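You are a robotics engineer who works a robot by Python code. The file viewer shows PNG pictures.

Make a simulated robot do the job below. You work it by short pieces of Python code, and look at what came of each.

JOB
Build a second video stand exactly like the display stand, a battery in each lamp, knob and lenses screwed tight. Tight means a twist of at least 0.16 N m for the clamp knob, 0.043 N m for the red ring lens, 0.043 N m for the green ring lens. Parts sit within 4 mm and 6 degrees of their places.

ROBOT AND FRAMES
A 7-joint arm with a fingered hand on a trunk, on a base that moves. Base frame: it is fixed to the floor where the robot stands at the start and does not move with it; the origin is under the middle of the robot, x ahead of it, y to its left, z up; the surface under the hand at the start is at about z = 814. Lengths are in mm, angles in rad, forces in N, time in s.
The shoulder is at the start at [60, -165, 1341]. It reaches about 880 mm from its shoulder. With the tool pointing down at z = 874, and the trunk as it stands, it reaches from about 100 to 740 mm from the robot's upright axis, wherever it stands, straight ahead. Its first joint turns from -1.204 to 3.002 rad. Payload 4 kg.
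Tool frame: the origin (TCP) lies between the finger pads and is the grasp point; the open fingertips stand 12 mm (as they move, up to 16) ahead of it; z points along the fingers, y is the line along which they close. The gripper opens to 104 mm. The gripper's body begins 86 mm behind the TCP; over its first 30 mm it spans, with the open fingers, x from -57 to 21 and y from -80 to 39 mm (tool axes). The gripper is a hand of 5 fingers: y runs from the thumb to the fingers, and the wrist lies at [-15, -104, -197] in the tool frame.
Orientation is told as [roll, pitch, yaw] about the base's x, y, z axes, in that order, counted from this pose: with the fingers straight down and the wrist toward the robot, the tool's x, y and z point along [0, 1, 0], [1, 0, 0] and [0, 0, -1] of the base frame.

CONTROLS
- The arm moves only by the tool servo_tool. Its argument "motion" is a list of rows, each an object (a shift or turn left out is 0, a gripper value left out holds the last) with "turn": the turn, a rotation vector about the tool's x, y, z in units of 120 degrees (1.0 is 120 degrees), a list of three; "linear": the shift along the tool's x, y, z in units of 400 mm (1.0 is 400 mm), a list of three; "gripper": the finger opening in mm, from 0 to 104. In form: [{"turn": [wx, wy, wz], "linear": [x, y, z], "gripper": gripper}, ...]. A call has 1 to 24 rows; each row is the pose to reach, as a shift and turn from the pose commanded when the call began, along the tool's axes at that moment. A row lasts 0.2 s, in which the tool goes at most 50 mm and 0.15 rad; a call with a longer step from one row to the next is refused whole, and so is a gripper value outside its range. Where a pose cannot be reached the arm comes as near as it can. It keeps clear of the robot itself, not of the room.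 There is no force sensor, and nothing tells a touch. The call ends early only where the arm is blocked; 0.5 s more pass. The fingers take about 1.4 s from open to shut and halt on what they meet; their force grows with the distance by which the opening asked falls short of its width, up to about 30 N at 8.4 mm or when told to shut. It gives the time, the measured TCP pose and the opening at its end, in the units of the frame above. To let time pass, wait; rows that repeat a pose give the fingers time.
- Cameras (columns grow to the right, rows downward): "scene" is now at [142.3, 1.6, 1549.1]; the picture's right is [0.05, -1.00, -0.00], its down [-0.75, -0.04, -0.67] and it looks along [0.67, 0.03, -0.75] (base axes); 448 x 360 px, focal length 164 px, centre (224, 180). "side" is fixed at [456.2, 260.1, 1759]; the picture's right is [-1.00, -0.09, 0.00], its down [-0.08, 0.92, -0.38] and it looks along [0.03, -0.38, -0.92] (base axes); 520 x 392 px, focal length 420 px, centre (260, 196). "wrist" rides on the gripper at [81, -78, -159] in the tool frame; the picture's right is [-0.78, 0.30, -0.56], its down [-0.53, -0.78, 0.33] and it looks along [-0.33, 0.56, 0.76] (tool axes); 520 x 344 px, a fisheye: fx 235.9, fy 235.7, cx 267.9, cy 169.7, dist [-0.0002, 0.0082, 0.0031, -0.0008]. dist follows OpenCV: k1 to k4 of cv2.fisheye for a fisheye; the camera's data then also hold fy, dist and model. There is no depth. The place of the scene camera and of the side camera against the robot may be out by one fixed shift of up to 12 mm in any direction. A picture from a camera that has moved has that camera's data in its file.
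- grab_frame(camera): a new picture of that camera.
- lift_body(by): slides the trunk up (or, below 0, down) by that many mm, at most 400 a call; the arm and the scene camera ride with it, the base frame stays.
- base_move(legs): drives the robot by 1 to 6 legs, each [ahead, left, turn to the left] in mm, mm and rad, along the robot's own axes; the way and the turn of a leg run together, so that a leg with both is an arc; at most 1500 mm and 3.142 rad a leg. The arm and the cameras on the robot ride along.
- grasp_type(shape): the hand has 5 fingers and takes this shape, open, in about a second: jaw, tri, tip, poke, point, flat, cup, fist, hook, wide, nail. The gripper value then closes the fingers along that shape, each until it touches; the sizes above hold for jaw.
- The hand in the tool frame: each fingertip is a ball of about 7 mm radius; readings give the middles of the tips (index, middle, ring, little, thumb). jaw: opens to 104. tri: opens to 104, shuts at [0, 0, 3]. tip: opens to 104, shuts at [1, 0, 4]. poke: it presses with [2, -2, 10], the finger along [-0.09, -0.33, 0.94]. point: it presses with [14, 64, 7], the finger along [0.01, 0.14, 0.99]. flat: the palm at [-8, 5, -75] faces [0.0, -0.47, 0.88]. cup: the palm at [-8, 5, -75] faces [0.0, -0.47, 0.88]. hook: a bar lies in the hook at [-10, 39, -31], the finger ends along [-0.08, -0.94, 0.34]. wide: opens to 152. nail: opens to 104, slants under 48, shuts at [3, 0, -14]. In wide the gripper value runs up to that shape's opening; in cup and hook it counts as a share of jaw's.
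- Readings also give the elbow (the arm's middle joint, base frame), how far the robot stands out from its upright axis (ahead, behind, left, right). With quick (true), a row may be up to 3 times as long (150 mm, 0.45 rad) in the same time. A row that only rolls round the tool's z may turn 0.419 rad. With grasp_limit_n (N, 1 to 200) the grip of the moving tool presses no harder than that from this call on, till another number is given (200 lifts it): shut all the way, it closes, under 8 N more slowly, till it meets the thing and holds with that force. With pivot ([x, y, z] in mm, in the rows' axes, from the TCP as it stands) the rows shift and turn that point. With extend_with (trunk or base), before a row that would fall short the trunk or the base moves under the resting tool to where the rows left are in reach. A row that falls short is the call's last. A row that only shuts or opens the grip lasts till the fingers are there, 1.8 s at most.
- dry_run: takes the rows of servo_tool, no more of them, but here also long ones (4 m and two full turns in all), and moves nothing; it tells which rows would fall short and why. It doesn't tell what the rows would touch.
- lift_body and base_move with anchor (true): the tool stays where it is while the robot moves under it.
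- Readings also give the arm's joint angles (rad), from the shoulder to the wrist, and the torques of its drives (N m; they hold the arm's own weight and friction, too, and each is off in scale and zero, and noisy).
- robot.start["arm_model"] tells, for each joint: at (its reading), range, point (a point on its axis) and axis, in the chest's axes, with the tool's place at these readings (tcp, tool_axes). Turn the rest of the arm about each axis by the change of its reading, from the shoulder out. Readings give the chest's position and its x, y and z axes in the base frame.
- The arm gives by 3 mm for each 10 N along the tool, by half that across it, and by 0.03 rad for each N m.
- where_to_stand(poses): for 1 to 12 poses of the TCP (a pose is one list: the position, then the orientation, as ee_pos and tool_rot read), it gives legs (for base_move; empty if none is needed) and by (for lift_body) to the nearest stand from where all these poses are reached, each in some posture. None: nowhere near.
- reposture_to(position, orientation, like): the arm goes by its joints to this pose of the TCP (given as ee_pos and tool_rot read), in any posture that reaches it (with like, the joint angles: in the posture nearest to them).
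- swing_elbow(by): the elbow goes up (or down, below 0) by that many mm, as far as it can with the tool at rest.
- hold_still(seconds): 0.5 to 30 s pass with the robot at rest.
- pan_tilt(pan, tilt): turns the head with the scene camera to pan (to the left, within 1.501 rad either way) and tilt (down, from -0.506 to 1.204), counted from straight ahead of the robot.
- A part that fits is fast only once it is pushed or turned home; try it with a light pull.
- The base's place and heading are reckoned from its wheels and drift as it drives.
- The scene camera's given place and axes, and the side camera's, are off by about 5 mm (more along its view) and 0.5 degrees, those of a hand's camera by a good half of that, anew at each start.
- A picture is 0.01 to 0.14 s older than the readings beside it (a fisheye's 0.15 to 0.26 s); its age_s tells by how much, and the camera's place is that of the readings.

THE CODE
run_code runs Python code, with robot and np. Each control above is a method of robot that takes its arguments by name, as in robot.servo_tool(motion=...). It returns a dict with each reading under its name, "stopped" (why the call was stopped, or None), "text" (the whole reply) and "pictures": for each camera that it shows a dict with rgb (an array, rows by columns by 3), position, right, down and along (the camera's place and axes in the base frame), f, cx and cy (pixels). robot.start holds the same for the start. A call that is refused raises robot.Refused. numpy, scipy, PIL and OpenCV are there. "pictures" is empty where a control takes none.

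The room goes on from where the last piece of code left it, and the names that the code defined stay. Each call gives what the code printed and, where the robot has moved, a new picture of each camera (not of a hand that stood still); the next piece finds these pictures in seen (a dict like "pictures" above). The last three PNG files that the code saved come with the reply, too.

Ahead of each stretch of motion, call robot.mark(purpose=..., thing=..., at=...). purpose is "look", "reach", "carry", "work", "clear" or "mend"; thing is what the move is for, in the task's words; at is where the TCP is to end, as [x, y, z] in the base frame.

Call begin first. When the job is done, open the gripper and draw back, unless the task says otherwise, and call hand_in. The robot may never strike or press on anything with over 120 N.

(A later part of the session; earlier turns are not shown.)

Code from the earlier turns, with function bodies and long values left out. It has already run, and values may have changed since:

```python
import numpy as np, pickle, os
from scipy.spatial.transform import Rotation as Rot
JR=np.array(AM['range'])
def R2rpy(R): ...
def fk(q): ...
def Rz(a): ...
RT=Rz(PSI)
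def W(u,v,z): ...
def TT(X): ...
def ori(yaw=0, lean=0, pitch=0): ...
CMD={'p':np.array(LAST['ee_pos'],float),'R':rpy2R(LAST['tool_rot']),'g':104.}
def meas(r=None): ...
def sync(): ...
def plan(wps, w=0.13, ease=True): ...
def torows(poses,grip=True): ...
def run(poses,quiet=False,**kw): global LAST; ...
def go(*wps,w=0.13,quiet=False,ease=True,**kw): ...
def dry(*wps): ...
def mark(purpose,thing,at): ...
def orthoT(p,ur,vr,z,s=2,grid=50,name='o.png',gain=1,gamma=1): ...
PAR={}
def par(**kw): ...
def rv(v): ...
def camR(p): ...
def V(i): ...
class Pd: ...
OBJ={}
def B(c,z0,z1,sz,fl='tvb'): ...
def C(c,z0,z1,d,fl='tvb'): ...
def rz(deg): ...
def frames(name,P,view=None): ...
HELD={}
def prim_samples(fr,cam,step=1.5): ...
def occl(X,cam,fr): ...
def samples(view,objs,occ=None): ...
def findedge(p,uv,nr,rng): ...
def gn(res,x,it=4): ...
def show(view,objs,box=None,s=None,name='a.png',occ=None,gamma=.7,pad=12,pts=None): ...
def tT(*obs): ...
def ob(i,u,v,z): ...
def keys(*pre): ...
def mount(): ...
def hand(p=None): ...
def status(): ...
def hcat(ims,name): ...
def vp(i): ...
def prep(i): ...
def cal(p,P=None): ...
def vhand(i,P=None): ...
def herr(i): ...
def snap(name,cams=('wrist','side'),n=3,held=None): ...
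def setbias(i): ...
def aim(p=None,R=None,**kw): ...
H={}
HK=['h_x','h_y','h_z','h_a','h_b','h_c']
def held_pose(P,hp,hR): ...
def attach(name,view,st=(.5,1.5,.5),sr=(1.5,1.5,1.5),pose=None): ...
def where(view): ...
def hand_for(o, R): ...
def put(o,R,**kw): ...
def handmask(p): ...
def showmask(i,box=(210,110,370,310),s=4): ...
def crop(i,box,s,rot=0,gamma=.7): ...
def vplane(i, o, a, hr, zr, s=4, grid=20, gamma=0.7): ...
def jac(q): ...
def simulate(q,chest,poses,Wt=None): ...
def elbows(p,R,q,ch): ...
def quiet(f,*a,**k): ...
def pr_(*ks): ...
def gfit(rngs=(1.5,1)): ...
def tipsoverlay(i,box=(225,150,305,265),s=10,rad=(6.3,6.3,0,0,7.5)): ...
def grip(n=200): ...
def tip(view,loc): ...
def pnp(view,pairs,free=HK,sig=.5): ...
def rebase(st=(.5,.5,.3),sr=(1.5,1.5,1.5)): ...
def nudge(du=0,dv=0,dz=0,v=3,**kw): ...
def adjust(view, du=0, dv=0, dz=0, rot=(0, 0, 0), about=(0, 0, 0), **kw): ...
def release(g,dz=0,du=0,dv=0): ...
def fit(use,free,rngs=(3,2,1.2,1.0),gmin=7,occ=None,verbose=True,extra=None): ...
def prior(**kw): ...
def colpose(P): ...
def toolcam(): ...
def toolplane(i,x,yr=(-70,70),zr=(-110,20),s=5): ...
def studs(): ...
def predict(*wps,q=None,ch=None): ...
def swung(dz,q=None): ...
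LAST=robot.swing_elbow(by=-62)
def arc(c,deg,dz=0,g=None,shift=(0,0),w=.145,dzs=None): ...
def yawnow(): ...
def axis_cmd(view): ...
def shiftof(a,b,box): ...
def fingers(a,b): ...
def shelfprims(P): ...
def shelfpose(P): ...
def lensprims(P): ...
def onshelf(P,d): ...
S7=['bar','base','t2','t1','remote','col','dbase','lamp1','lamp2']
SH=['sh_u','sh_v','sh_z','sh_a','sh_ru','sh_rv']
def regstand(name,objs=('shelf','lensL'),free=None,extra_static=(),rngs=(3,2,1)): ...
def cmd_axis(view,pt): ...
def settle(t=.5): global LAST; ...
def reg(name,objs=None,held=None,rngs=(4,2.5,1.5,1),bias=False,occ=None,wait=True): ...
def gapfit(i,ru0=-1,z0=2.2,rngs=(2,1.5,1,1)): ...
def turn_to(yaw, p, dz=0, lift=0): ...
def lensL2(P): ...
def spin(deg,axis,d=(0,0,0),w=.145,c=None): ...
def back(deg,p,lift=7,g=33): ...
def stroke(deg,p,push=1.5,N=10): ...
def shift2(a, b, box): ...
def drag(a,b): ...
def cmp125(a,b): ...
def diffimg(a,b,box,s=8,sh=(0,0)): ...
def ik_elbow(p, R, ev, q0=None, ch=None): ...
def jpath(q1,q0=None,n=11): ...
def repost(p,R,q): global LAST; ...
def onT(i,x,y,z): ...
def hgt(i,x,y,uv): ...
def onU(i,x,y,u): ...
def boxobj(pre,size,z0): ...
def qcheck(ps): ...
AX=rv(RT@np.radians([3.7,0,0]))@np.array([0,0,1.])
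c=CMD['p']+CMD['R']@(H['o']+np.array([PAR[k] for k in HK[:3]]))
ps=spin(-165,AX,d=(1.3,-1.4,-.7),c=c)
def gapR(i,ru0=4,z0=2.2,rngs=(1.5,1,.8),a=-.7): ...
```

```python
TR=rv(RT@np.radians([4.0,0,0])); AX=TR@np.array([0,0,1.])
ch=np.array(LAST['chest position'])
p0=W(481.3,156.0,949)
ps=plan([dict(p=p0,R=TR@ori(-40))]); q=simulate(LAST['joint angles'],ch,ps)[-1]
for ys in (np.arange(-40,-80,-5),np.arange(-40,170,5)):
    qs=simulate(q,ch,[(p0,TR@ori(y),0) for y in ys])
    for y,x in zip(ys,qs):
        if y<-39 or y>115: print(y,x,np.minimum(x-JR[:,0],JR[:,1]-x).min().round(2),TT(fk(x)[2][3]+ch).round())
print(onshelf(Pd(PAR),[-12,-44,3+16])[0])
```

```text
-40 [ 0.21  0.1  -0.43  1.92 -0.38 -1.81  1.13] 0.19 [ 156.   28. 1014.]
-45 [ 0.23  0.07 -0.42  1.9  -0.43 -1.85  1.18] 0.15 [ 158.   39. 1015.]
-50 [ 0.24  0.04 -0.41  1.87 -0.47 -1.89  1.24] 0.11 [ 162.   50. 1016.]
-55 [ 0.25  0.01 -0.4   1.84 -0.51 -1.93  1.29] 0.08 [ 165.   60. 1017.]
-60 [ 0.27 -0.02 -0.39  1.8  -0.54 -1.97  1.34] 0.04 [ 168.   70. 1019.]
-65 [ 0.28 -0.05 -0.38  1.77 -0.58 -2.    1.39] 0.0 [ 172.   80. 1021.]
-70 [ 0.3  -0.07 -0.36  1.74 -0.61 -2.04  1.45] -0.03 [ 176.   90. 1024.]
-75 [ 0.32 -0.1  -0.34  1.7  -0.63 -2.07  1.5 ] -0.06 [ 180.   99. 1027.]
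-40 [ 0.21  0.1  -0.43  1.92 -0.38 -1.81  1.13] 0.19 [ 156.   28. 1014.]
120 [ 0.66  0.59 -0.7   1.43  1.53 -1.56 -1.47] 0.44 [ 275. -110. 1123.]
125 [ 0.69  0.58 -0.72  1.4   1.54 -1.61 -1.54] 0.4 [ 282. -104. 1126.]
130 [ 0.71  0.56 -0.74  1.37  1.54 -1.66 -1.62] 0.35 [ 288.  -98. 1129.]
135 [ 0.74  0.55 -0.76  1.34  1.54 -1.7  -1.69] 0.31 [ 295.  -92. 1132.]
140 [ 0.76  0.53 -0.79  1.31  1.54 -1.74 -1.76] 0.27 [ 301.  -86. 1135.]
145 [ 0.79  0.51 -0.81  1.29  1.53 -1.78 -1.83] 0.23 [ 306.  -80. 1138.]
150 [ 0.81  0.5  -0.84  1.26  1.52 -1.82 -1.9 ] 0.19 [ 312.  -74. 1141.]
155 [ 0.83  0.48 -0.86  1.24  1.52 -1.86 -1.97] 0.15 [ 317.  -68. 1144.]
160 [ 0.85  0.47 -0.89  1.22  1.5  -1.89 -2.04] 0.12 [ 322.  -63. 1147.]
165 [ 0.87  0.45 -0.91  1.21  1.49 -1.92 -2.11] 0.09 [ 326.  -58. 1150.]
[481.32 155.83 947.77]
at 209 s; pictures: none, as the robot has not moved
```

```python
def windback(y1,p,T,lift=10,g=30,down=35,w=.148):
    release(g); y0=yawnow(); E=CMD['R']@(T@ori(y0)).T; e=Rot.from_matrix(E).as_rotvec(); p0=TT(CMD['p']); p=np.array(p,float)
    n=int(np.ceil(np.hypot(np.radians(y1-y0),2*np.linalg.norm(e))/w))+2; s=np.r_[.5,np.ones(n-2),.5]; s=np.cumsum(s)/s.sum(); ps=[]
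    for t in s:
        y=y0+(y1-y0)*t; h=lift*min(1,(y-y0)/25,(y1-y)/down)
        ps.append((RT@(p0+(p-p0)*t+[0,0,h]),rv(e*(1-t))@T@ori(y),g))
    run(ps,quiet=True)
mark('work','green ring lens',W(482.2,155.8,945.8))
windback(155,(481.0,156.9,947.6),TR)
reg('75',S7,occ=['shelf','lensL','lensRt']); gapR('75w',4.3,3); print(onshelf(Pd(PAR),[-12,-44,PAR['lR_z']+16])[0])
show('75w',['shelf','lensL','lensRt'],box=(200,150,340,262),s=8,name='a.png',gamma=.55)
```

```text
75 hand [482.41 155.77 948.29] err [ 1.41 -1.13  0.69] [ 0.09  0.06 -0.08] corr [-0.38 -0.33 -0.04  0.1  -0.04  0.02] {'75w': (561, 0.14)} open 31.0 tq [17.21, 1.71, 4.64, 3.16, 0.86, -0.12, 0.04]
sh_u=493.78(0.24) sh_v=201.44(0.37) sh_z=932.86(0.46) sh_a=-1.41(0.43) sh_ru=4.25(1.13) sh_rv=0.62(0.70) lR_z=2.12(1.02)
{'75w': (91, 0.31)}
[480.86 156.53 947.82]
75w box (200, 150, 340, 262) s 8
at 217 s; pictures: scene, wrist, side, a.png
```

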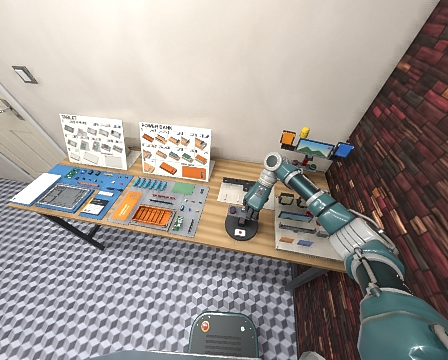

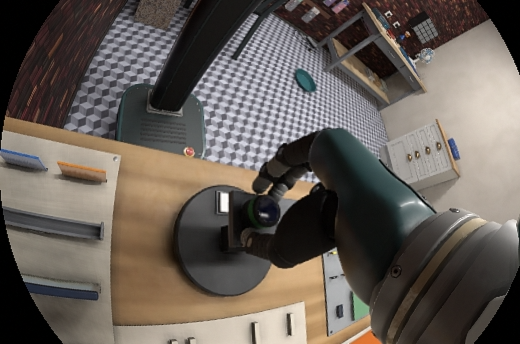

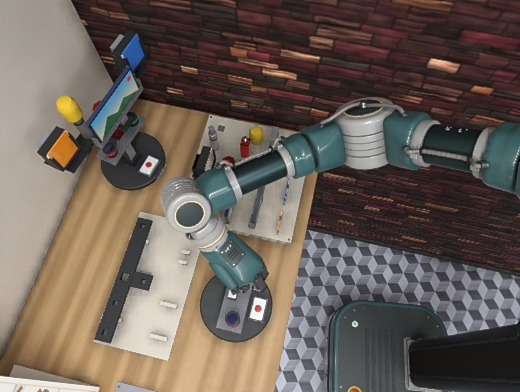

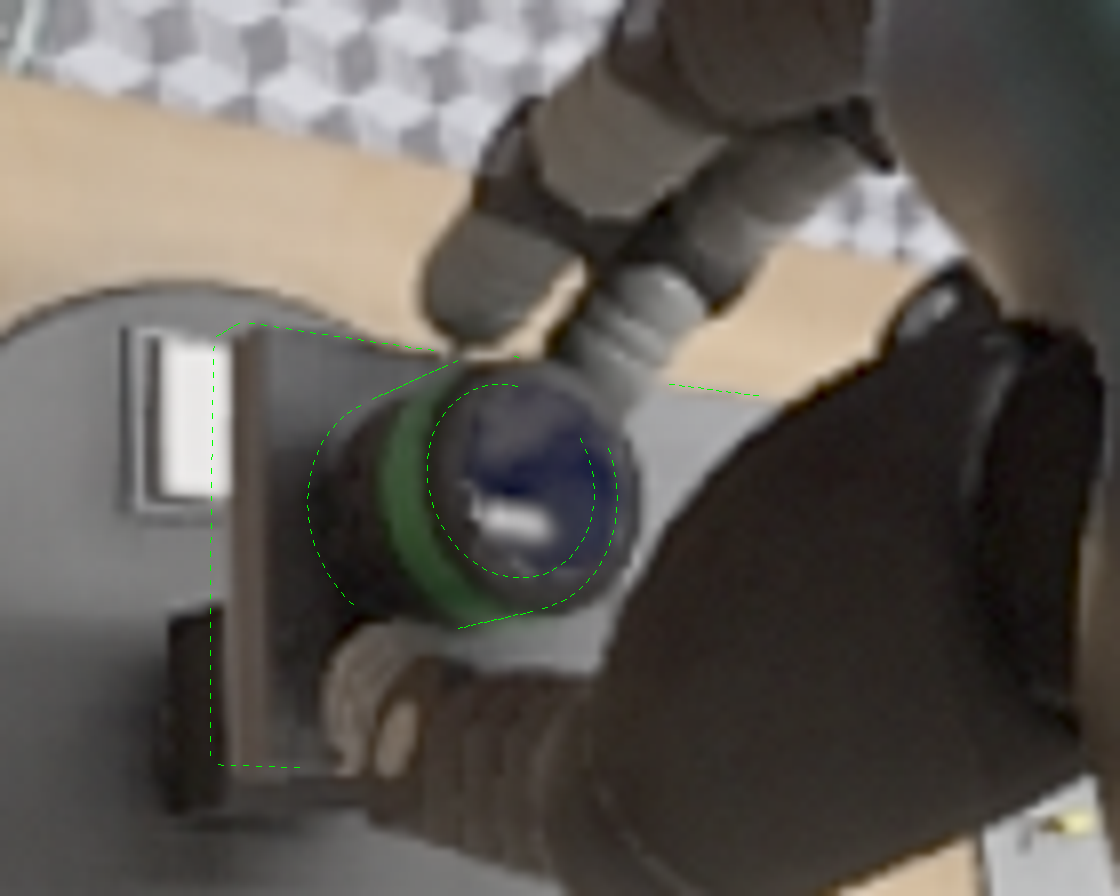

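```python
gapR('75w',0.5,3,rngs=(3,2,1,.8)); print(onshelf(Pd(PAR),[-12,-44,PAR['lR_z']+16])[0])
show('75w',['shelf','lensL','lensRt'],box=(200,150,340,262),s=8,name='a.png',gamma=.55)
```

```text
sh_u=493.85(0.23) sh_v=201.92(0.29) sh_z=933.14(0.43) sh_a=-0.33(0.35) sh_ru=-0.56(0.73) sh_rv=-0.11(0.49) lR_z=1.14(0.49)
{'75w': (139, 0.18)}
[481.57 158.16 950.69]
75w box (200, 150, 340, 262) s 8
at 217 s; pictures: a.png
```

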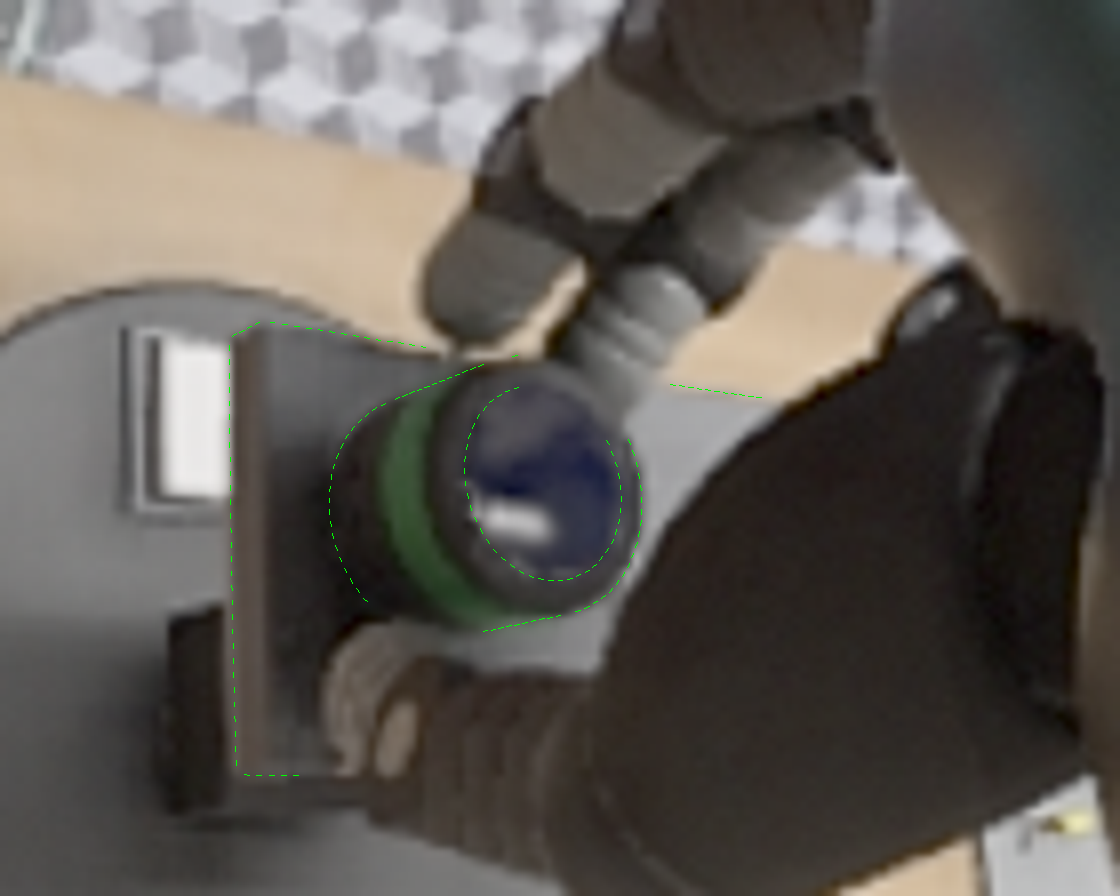

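```python
def gstroke(y1,p,T,N=8,ramp=25,w=.148,dzend=-.4):
    # grip, then roll to yaw y1; tilt and push come in over the first 'ramp' degrees
    run([(CMD['p'],CMD['R'],0.)],quiet=True,grasp_limit_n=N); f0=LAST['fingertips']
    y0=yawnow(); y0=y0+360 if y0<-100 else y0; e=Rot.from_matrix(CMD['R']@(T@ori(y0)).T).as_rotvec(); p0=TT(CMD['p']); pa,pb=np.array(p[0],float),np.array(p[1],float)
    n=int(np.ceil(np.radians(y0-y1)/w))+3; s=np.r_[.4,.7,.8,.9,np.ones(n-5),.5]; s=np.cumsum(s)/s.sum(); ps=[]
    for t in s:
        y=y0+(y1-y0)*t; a=min(1,(y0-y)/ramp)
        ps.append((RT@(p0+(pa-p0)*a+(pb-pa)*t),rv(e*(1-a))@T@ori(y),0.))
    run(ps,quiet=True); print([f0[k] for k in (0,1,4)],'->',[LAST['fingertips'][k] for k in (0,1,4)])
I3=np.eye(3)
go(dict(p=W(480.6,158.9,951.0),R=ori(155),v=3),quiet=True)
gstroke(-50,[(480.6,157.0,946.4),(482.2,155.9,945.4)],TR)
reg('76',S7,occ=['shelf','lensL','lensRt']); gapR('76w',5,2.6); print(onshelf(Pd(PAR),[-12,-44,PAR['lR_z']+16])[0])
show('76w',['shelf','lensL','lensRt'],box=(140,160,300,262),s=8,name='a.png',gamma=.55)
```

```text
[[9.8, 18.5, 3.4], [-8.7, 17.9, 2.8], [0.7, -19.2, 3.4]] -> [[9.2, 16.6, 4.4], [-9.2, 17.1, 3.7], [-0.8, -20.4, 2.6]]
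76 hand [481.88 156.31 946.12] err [-0.32  0.41  0.72] [ 0.21  0.05 -0.03] corr [ 0.31 -0.28  0.35  0.07 -0.09  0.09] {'76w': (1338, 0.15)} open 21.8 tq [12.23, -0.09, 1.71, 4.46, -0.62, 0.54, 0.11]
sh_u=493.69(0.07) sh_v=201.55(0.10) sh_z=933.32(0.32) sh_a=0.17(0.10) sh_ru=7.04(0.28) sh_rv=0.09(0.30) lR_z=3.40(0.41)
{'76w': (487, 0.19)}
[481.84 155.47 947.19]
76w box (140, 160, 300, 262) s 8
at 226 s; pictures: scene, wrist, side, a.png
```

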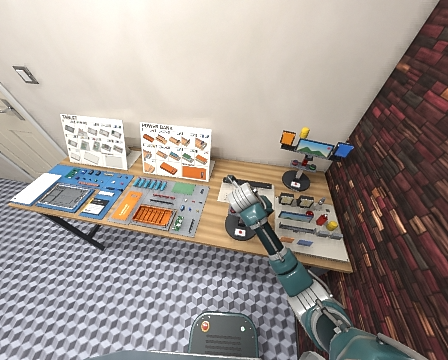

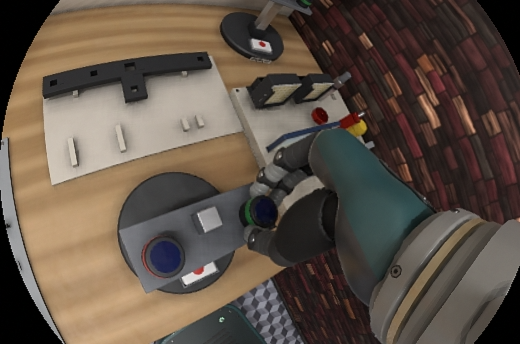

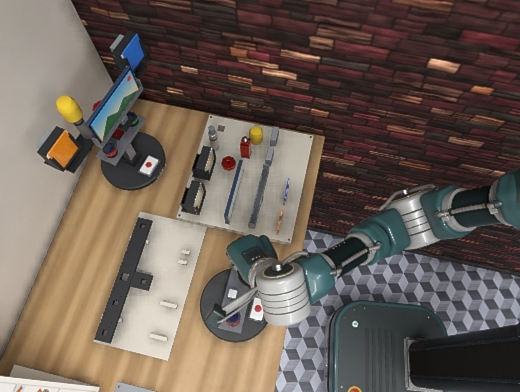

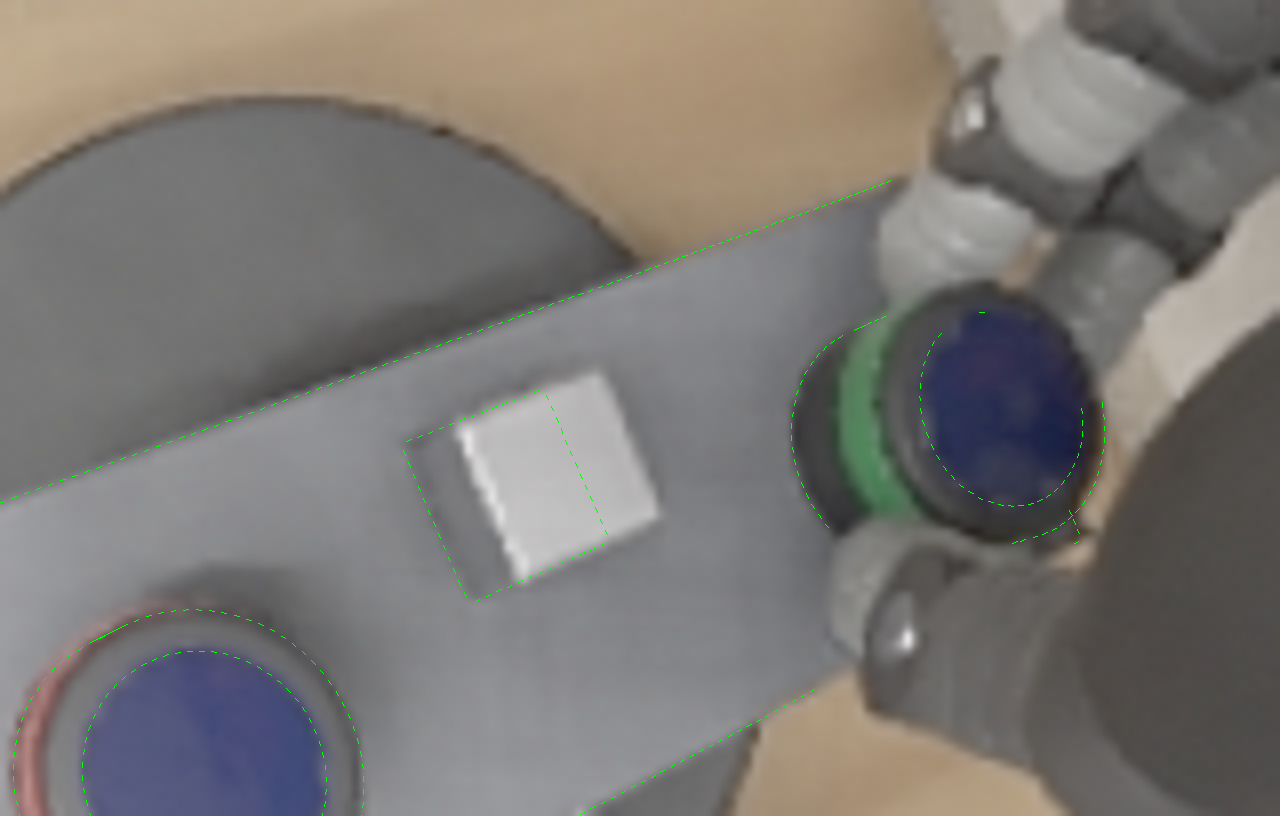

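```python
release(30,dz=4)
reg('77',S7,occ=['shelf','lensL','lensRt']); gapR('77w',0,2.6,rngs=(3,2,1,.8)); print(onshelf(Pd(PAR),[-12,-44,PAR['lR_z']+16])[0])
show('77w',['shelf','lensL','lensRt'],box=(140,160,300,262),s=8,name='a.png',gamma=.55)
```

```text
77 hand [482.88 156.13 949.21] err [ 0.68  0.23 -0.19] [0.15 0.2  0.26] corr [-0.22  0.14 -0.19 -0.01 -0.09  0.05] {'77w': (1328, 0.14)} open 28.0 tq [12.15, -0.15, 1.47, 5.41, -0.48, 0.22, 0.05]
sh_u=493.48(0.07) sh_v=201.84(0.11) sh_z=933.07(0.35) sh_a=1.81(0.09) sh_ru=0.86(0.32) sh_rv=0.04(0.29) lR_z=2.72(0.46)
{'77w': (491, 0.24)}
[482.9  157.21 951.14]
77w box (140, 160, 300, 262) s 8
at 227 s; pictures: scene, wrist, side, a.png
```

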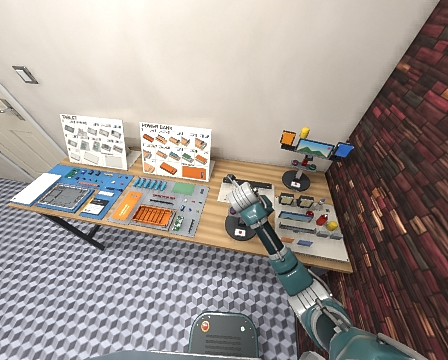

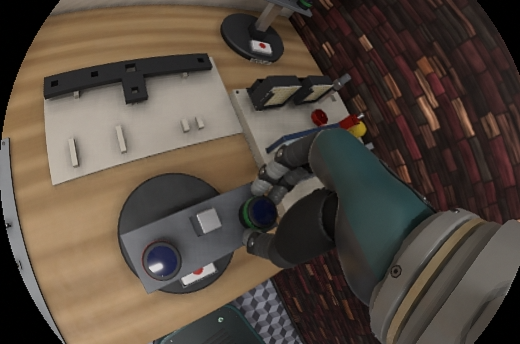

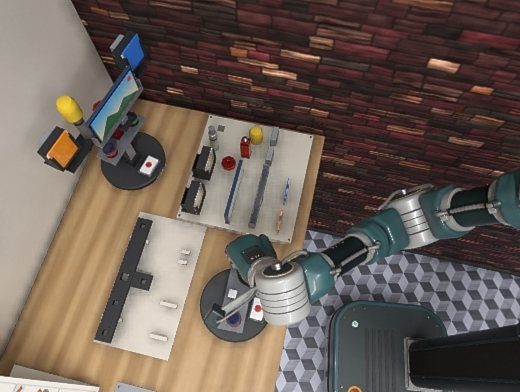

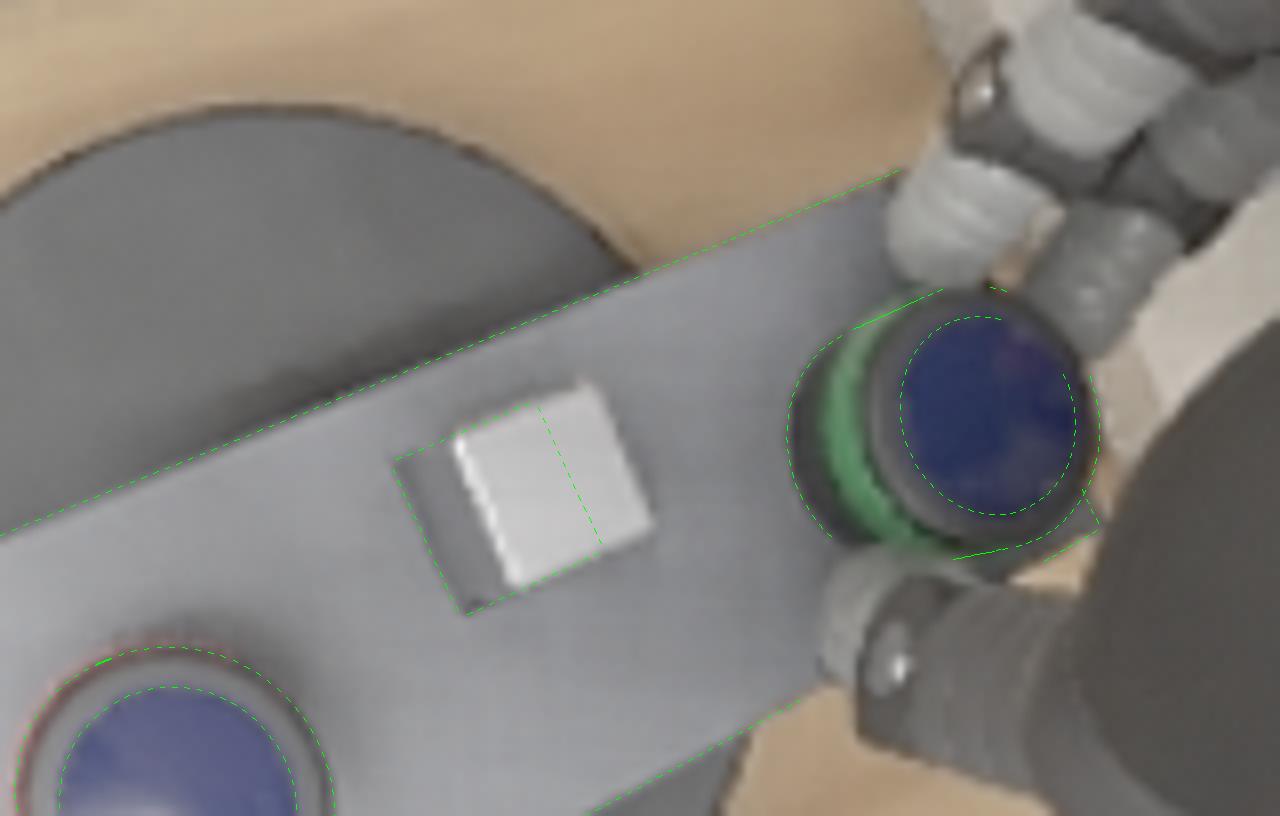

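```python
def windback(y1,p,T,lift=7,g=30,down=35,w=.148,rel=True):
    if rel: release(g)
    y0=yawnow(); E=CMD['R']@(T@ori(y0)).T; e=Rot.from_matrix(E).as_rotvec(); p0=TT(CMD['p']); p=np.array(p,float)
    n=int(np.ceil(np.hypot(np.radians(y1-y0),2*np.linalg.norm(e))/w))+2; s=np.r_[.5,np.ones(n-2),.5]; s=np.cumsum(s)/s.sum(); ps=[]
    for t in s:
        y=y0+(y1-y0)*t; h=lift*min(1,(y-y0)/25,(y1-y)/down)
        ps.append((RT@(p0+(p-p0)*t+[0,0,h]),rv(e*(1-t))@T@ori(y),g))
    run(ps,quiet=True)
mark('work','green ring lens',W(481.6,157.3,949.6))
windback(155,(481.2,158.4,950.6),I3,rel=False)
gstroke(-50,[(480.6,158.5,950.0),(481.7,157.3,949.4)],I3)
release(30,dz=1)
reg('78',S7,occ=['shelf','lensL','lensRt']); gapR('78w',0,2.3,rngs=(3,2,1,.8)); print(onshelf(Pd(PAR),[-12,-44,PAR['lR_z']+16])[0])
show('78w',['shelf','lensL','lensRt'],box=(140,160,300,262),s=8,name='a.png',gamma=.55)
```

```text
[[9.2, 17.3, 4.2], [-9.1, 17.4, 3.7], [-0.1, -18.6, 2.7]] -> [[8.9, 16.1, 3.9], [-9.0, 16.9, 4.5], [-1.3, -18.8, 2.8]]
78 hand [481.94 157.77 950.56] err [0.24 0.47 0.16] [-0.16 -0.21 -0.04] corr [ 0.38  0.03 -0.19  0.09 -0.1   0.  ] {'78w': (1337, 0.15)} open 29.7 tq [12.15, -0.45, 1.75, 5.21, -0.54, 0.19, 0.08]
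sh_u=493.55(0.08) sh_v=201.76(0.11) sh_z=932.91(0.33) sh_a=1.29(0.09) sh_ru=0.09(0.29) sh_rv=-0.17(0.33) lR_z=1.74(0.40)
{'78w': (514, 0.23)}
[482.49 157.47 950.54]
78w box (140, 160, 300, 262) s 8
at 242 s; pictures: scene, wrist, side, a.png
```

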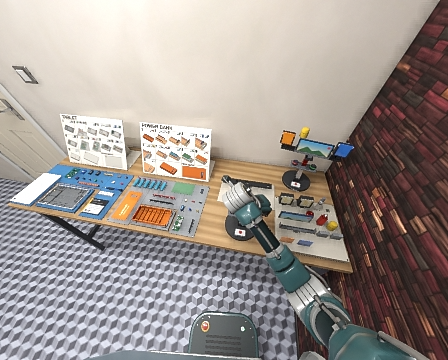

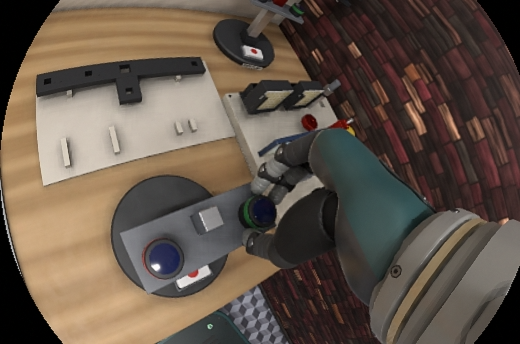

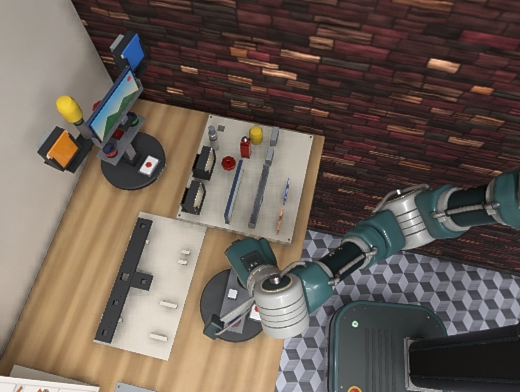

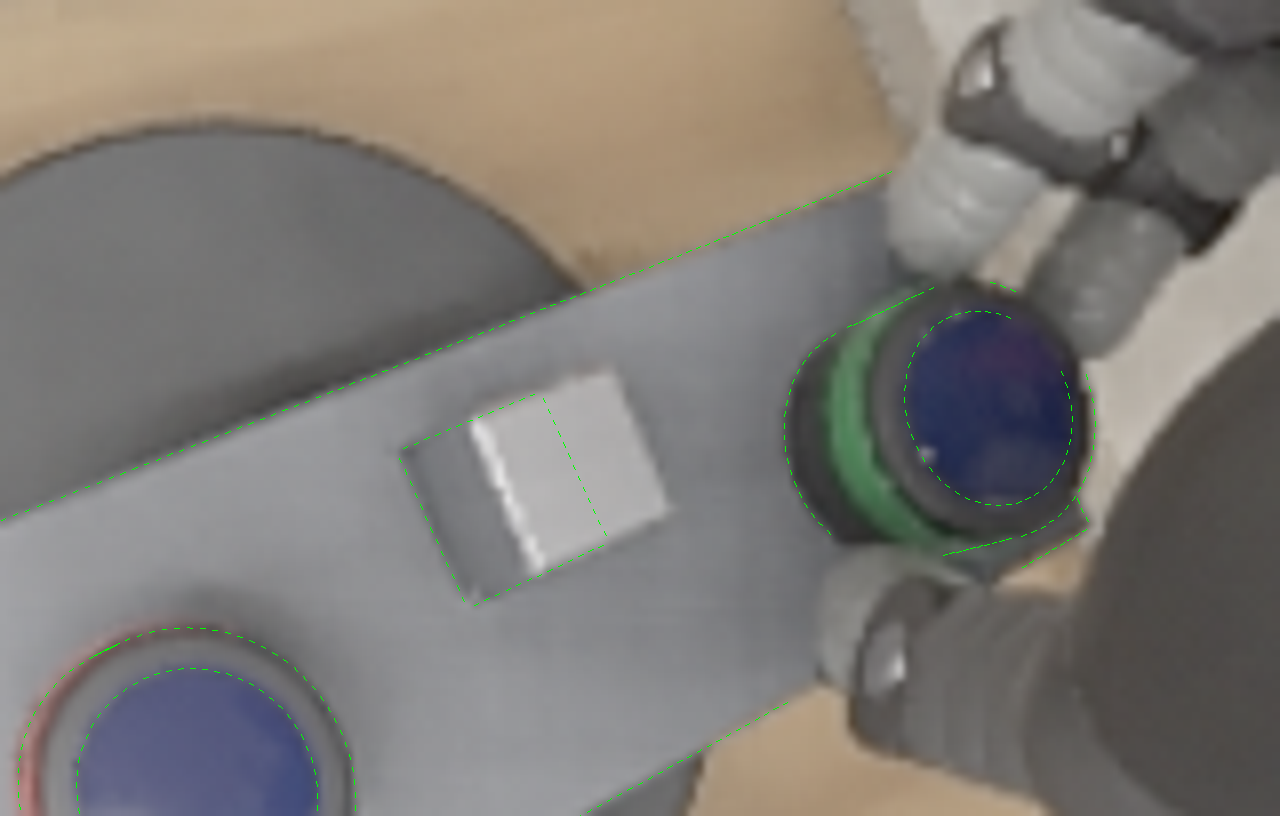

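```python
windback(155,(480.9,158.6,950.0),I3,rel=False)
gstroke(-50,[(480.4,158.6,949.5),(481.6,157.3,948.9)],I3)
reg('79',S7,occ=['shelf','lensL','lensRt']); gapR('79w',0,1.5,rngs=(3,2,1,.8),a=.5); print(onshelf(Pd(PAR),[-12,-44,PAR['lR_z']+16])[0])
show('79w',['shelf','lensL','lensRt'],box=(140,160,300,262),s=8,name='a.png',gamma=.55)
```

```text
[[8.4, 17.0, 3.6], [-7.9, 17.3, 3.9], [-0.3, -19.0, 2.3]] -> [[8.4, 17.0, 3.6], [-8.4, 17.7, 3.5], [0.0, -18.7, 3.7]]
79 hand [481.77 157.33 948.73] err [ 0.17  0.03 -0.17] [ 0.23 -0.22 -0.06] corr [-0.37 -0.24  0.22  0.07 -0.09  0.11] {'79w': (1342, 0.15)} open 21.5 tq [12.54, -0.16, 1.58, 5.17, -0.46, 0.34, 0.06]
sh_u=493.50(0.07) sh_v=201.77(0.11) sh_z=933.11(0.31) sh_a=1.44(0.10) sh_ru=1.96(0.27) sh_rv=0.29(0.32) lR_z=1.77(0.40)
{'79w': (483, 0.22)}
[482.7  156.9  949.41]
79w box (140, 160, 300, 262) s 8
at 257 s; pictures: scene, wrist, side, a.png
```

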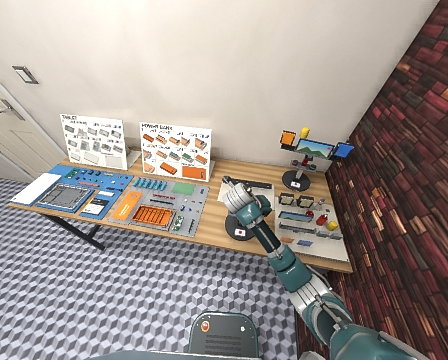

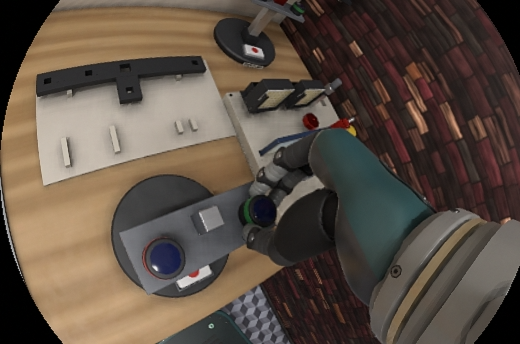

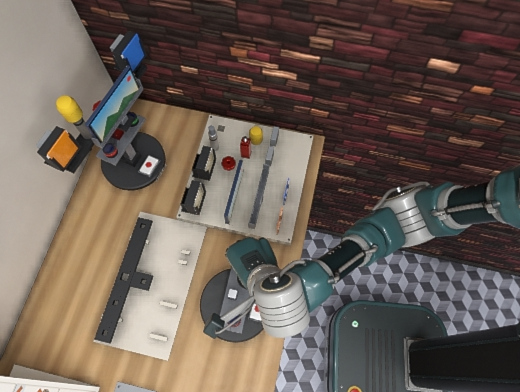

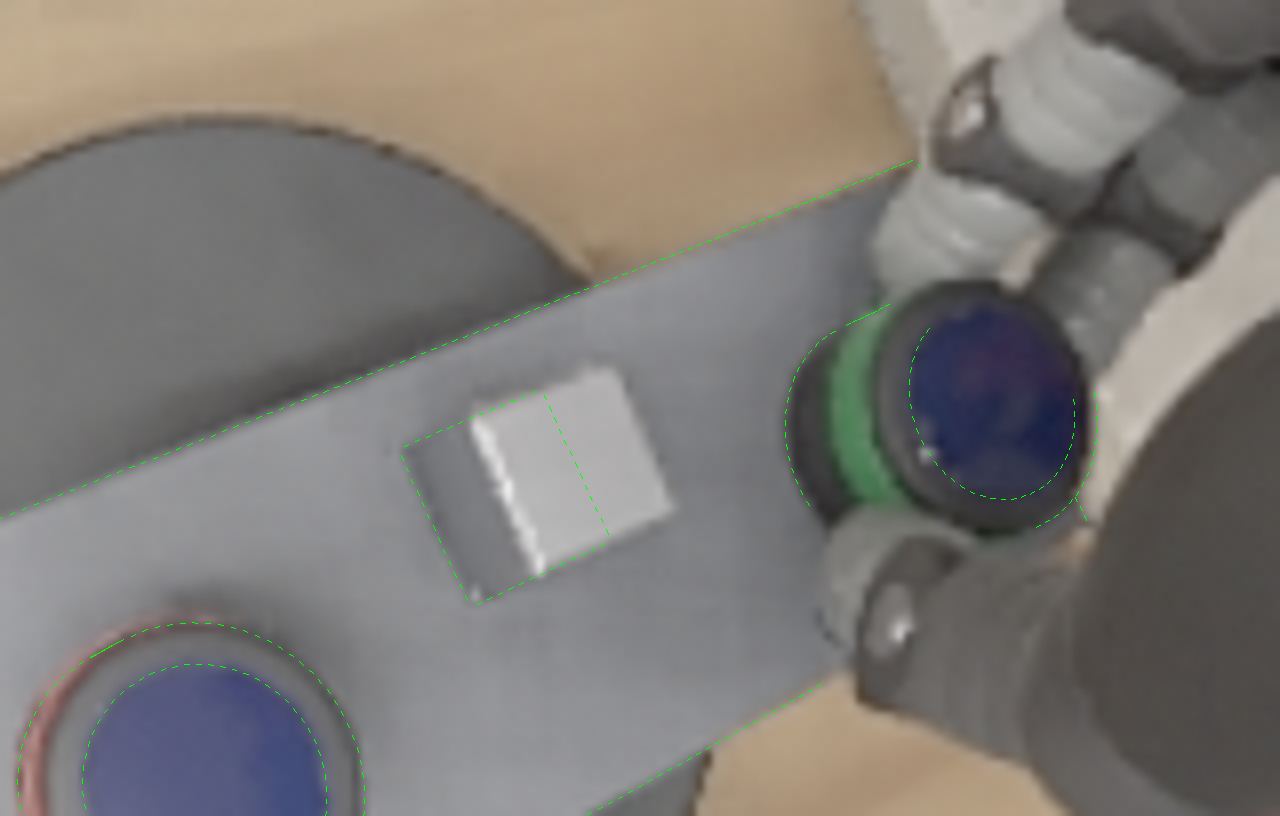

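```python
windback(155,(480.9,158.6,949.9),I3)
gstroke(-50,[(480.4,158.6,949.6),(481.4,157.3,949.2)],I3)
reg('80',S7,occ=['shelf','lensL','lensRt']); gapR('80w',1,1.2,rngs=(3,2,1,.8),a=.5); print(onshelf(Pd(PAR),[-12,-44,PAR['lR_z']+16])[0]); drag('79w','80w')
show('80w',['shelf','lensL','lensRt'],box=(140,160,300,262),s=8,name='a.png',gamma=.55)
```

```text
[[9.1, 17.9, 4.3], [-9.5, 16.2, 3.6], [-0.7, -20.5, 3.2]] -> [[8.7, 15.9, 3.6], [-9.4, 15.7, 3.8], [0.6, -19.8, 3.6]]
80 hand [481.73 157.78 949.82] err [0.33 0.48 0.62] [ 0.19 -0.15  0.11] corr [-0.03 -0.19  0.03  0.08 -0.07  0.07] {'80w': (1331, 0.15)} open 20.0 tq [12.61, -0.1, 1.49, 5.37, -0.44, 0.18, 0.06]
sh_u=493.58(0.08) sh_v=201.73(0.11) sh_z=932.93(0.34) sh_a=0.49(0.11) sh_ru=0.28(0.31) sh_rv=0.00(0.34) lR_z=1.08(0.45)
{'80w': (473, 0.26)}
[481.96 157.54 949.79]
79w 80w lens (array([-0.41,  1.29]), 0.92) thumb (array([-0.19,  0.25]), 0.98) idx (array([-0.35,  0.44]), 0.98) mid (array([-0.15,  0.2 ]), 0.99) idxjoint (array([-0.19,  0.24]), 0.99)
80w box (140, 160, 300, 262) s 8
at 272 s; pictures: scene, wrist, side, a.png
```

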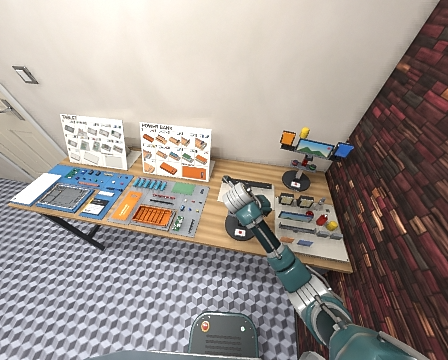

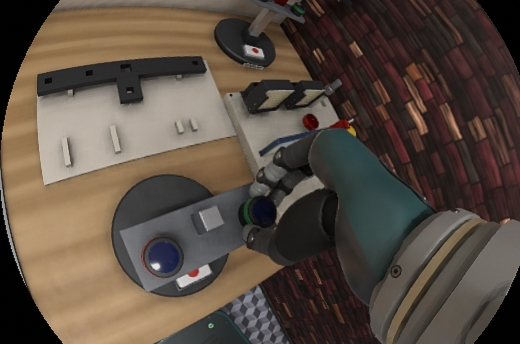

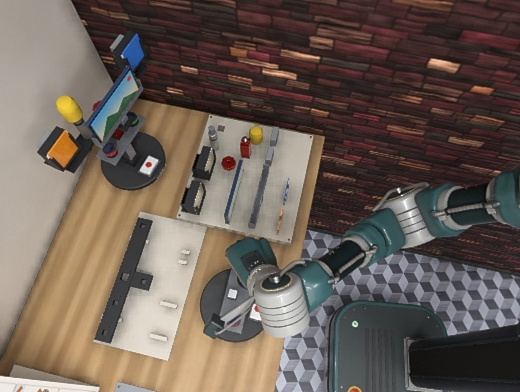

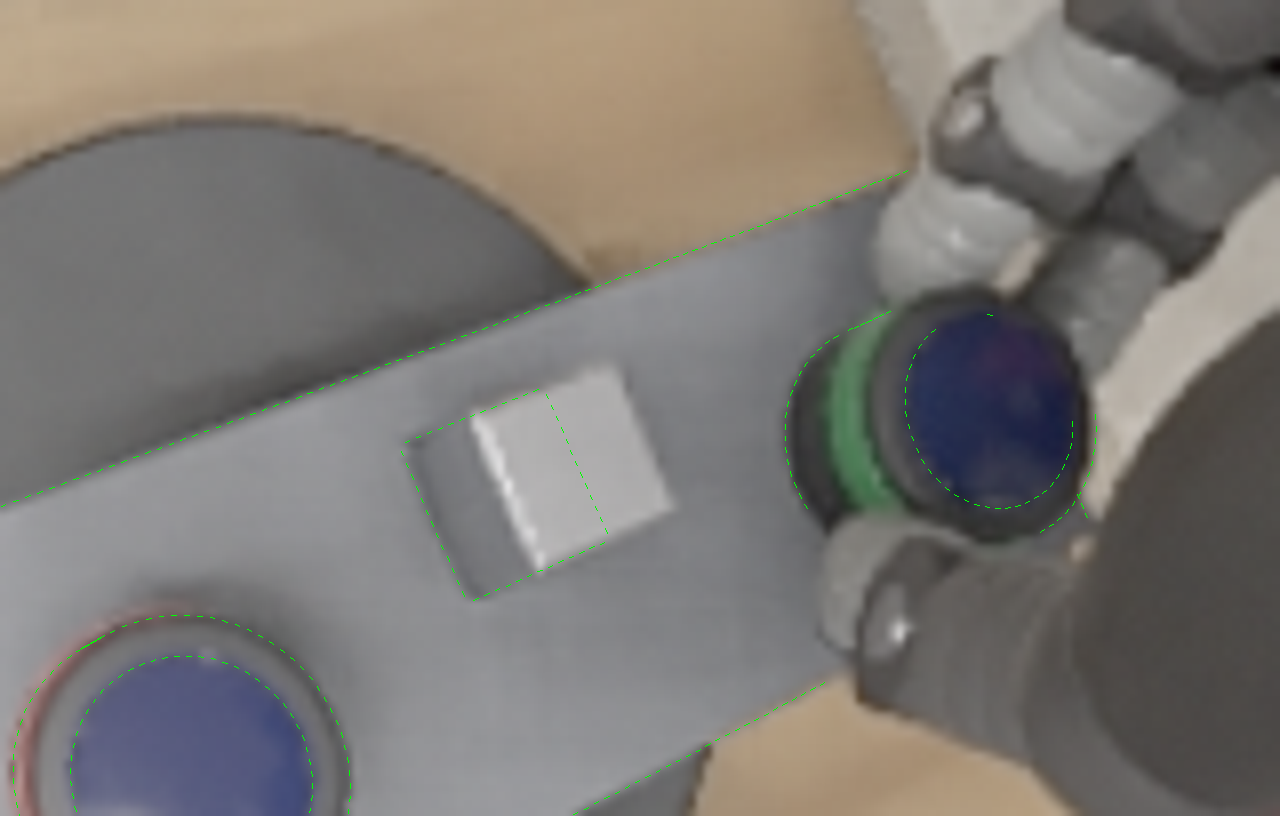

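```python
windback(155,(480.6,158.6,949.5),I3)
def part(y1,p):
    run(turn_to(y1,p),quiet=True)
def chk(n):
    reg(n,S7,occ=['shelf','lensL','lensRt']); gapR(n+'w',0.3,.9,rngs=(3,2,1,.8),a=PAR['sh_a']); print([LAST['fingertips'][k] for k in (0,1,4)],'hand-lens',TT(vhand(n+'w')[0])-onshelf(Pd(PAR),[-12,-44,PAR['lR_z']+16])[0])
gstroke(70,[(480.4,158.6,949.3),(480.9,158.1,949.2)],I3,N=10)
chk('81')
show('81w',['shelf','lensL','lensRt'],box=(190,120,320,270),s=8,name='a.png',gamma=.55)
```

```text
[[8.8, 17.8, 4.6], [-8.8, 17.3, 3.7], [-0.1, -18.3, 2.4]] -> [[8.5, 19.0, 3.1], [-8.9, 16.7, 2.8], [1.4, -18.4, 2.9]]
81 hand [481.23 156.51 949.31] err [ 0.33 -1.59  0.11] [0.23 0.06 0.36] corr [-0.12 -0.14 -0.43  0.03  0.   -0.1 ] {'81w': (705, 0.15)} open 22.3 tq [13.56, 5.48, 5.79, 4.02, 0.4, 0.71, 0.05]
sh_u=493.81(0.18) sh_v=201.45(0.19) sh_z=933.06(0.32) sh_a=-0.86(0.15) sh_ru=-0.51(0.31) sh_rv=-0.45(0.49) lR_z=0.39(0.55)
{'81w': (317, 0.21)}
[[8.5, 19.0, 3.1], [-8.9, 16.7, 2.8], [1.6, -19.0, 3.0]] hand-lens [ 0.2  -1.28 -0.43]
81w box (190, 120, 320, 270) s 8
at 284 s; pictures: scene, wrist, side, a.png
```

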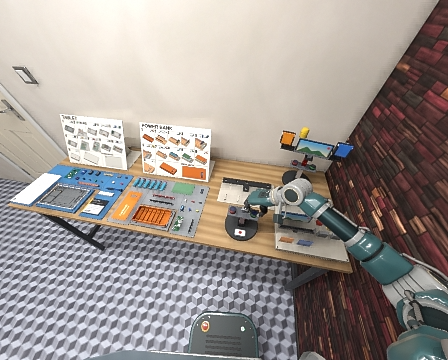

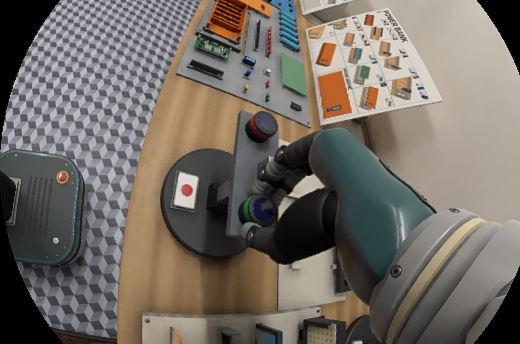

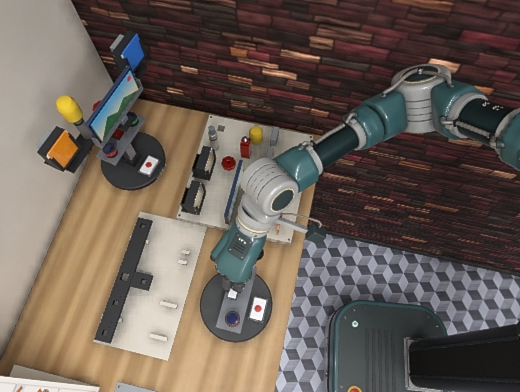

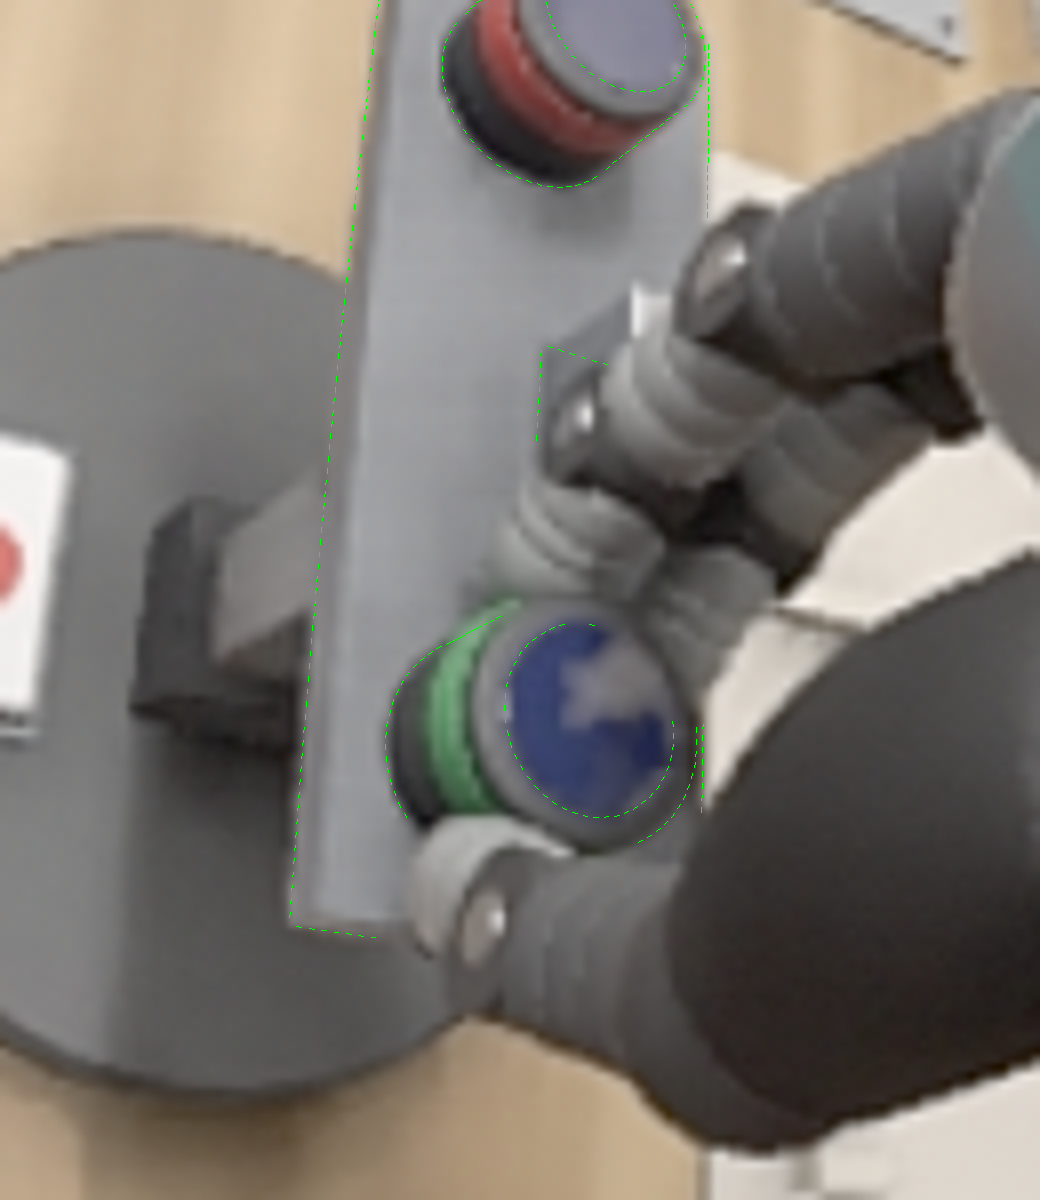

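```python
print('elbow',TT(LAST['elbow']))
part(10,(481.2,158.0,949.2)); chk('82'); drag('81w','82w')
show('82w',['shelf','lensL','lensRt'],box=(160,130,320,270),s=7,name='a.png',gamma=.55)
```

```text
elbow [ 232.66 -176.15 1140.4 ]
82 hand [481.2  153.92 949.66] err [ 0.   -4.08  0.46] [-0.01  0.03 -0.14] corr [-0.32  0.16  0.1   0.06 -0.03  0.05] {'82w': (915, 0.13)} open 21.1 tq [12.45, 1.54, 3.72, 5.51, -0.09, 1.55, 0.35]
sh_u=493.89(0.14) sh_v=202.05(0.08) sh_z=933.03(0.28) sh_a=-1.62(0.22) sh_ru=-0.38(0.37) sh_rv=-0.55(0.38) lR_z=1.03(0.49)
{'82w': (419, 0.16)}
[[9.2, 17.3, 3.2], [-8.9, 13.3, 3.0], [-1.5, -18.2, 1.9]] hand-lens [ 0.71 -4.6  -0.57]
81w 82w lens (array([-4.59, -0.63]), 0.74) thumb (array([3.72, 2.84]), 0.85) idx (array([0.74, 0.16]), 0.63) mid (array([-1.3 ,  1.67]), 0.82) idxjoint (array([-0.32,  0.25]), 0.83)
82w box (160, 130, 320, 270) s 7
at 287 s; pictures: scene, wrist, side, a.png
```

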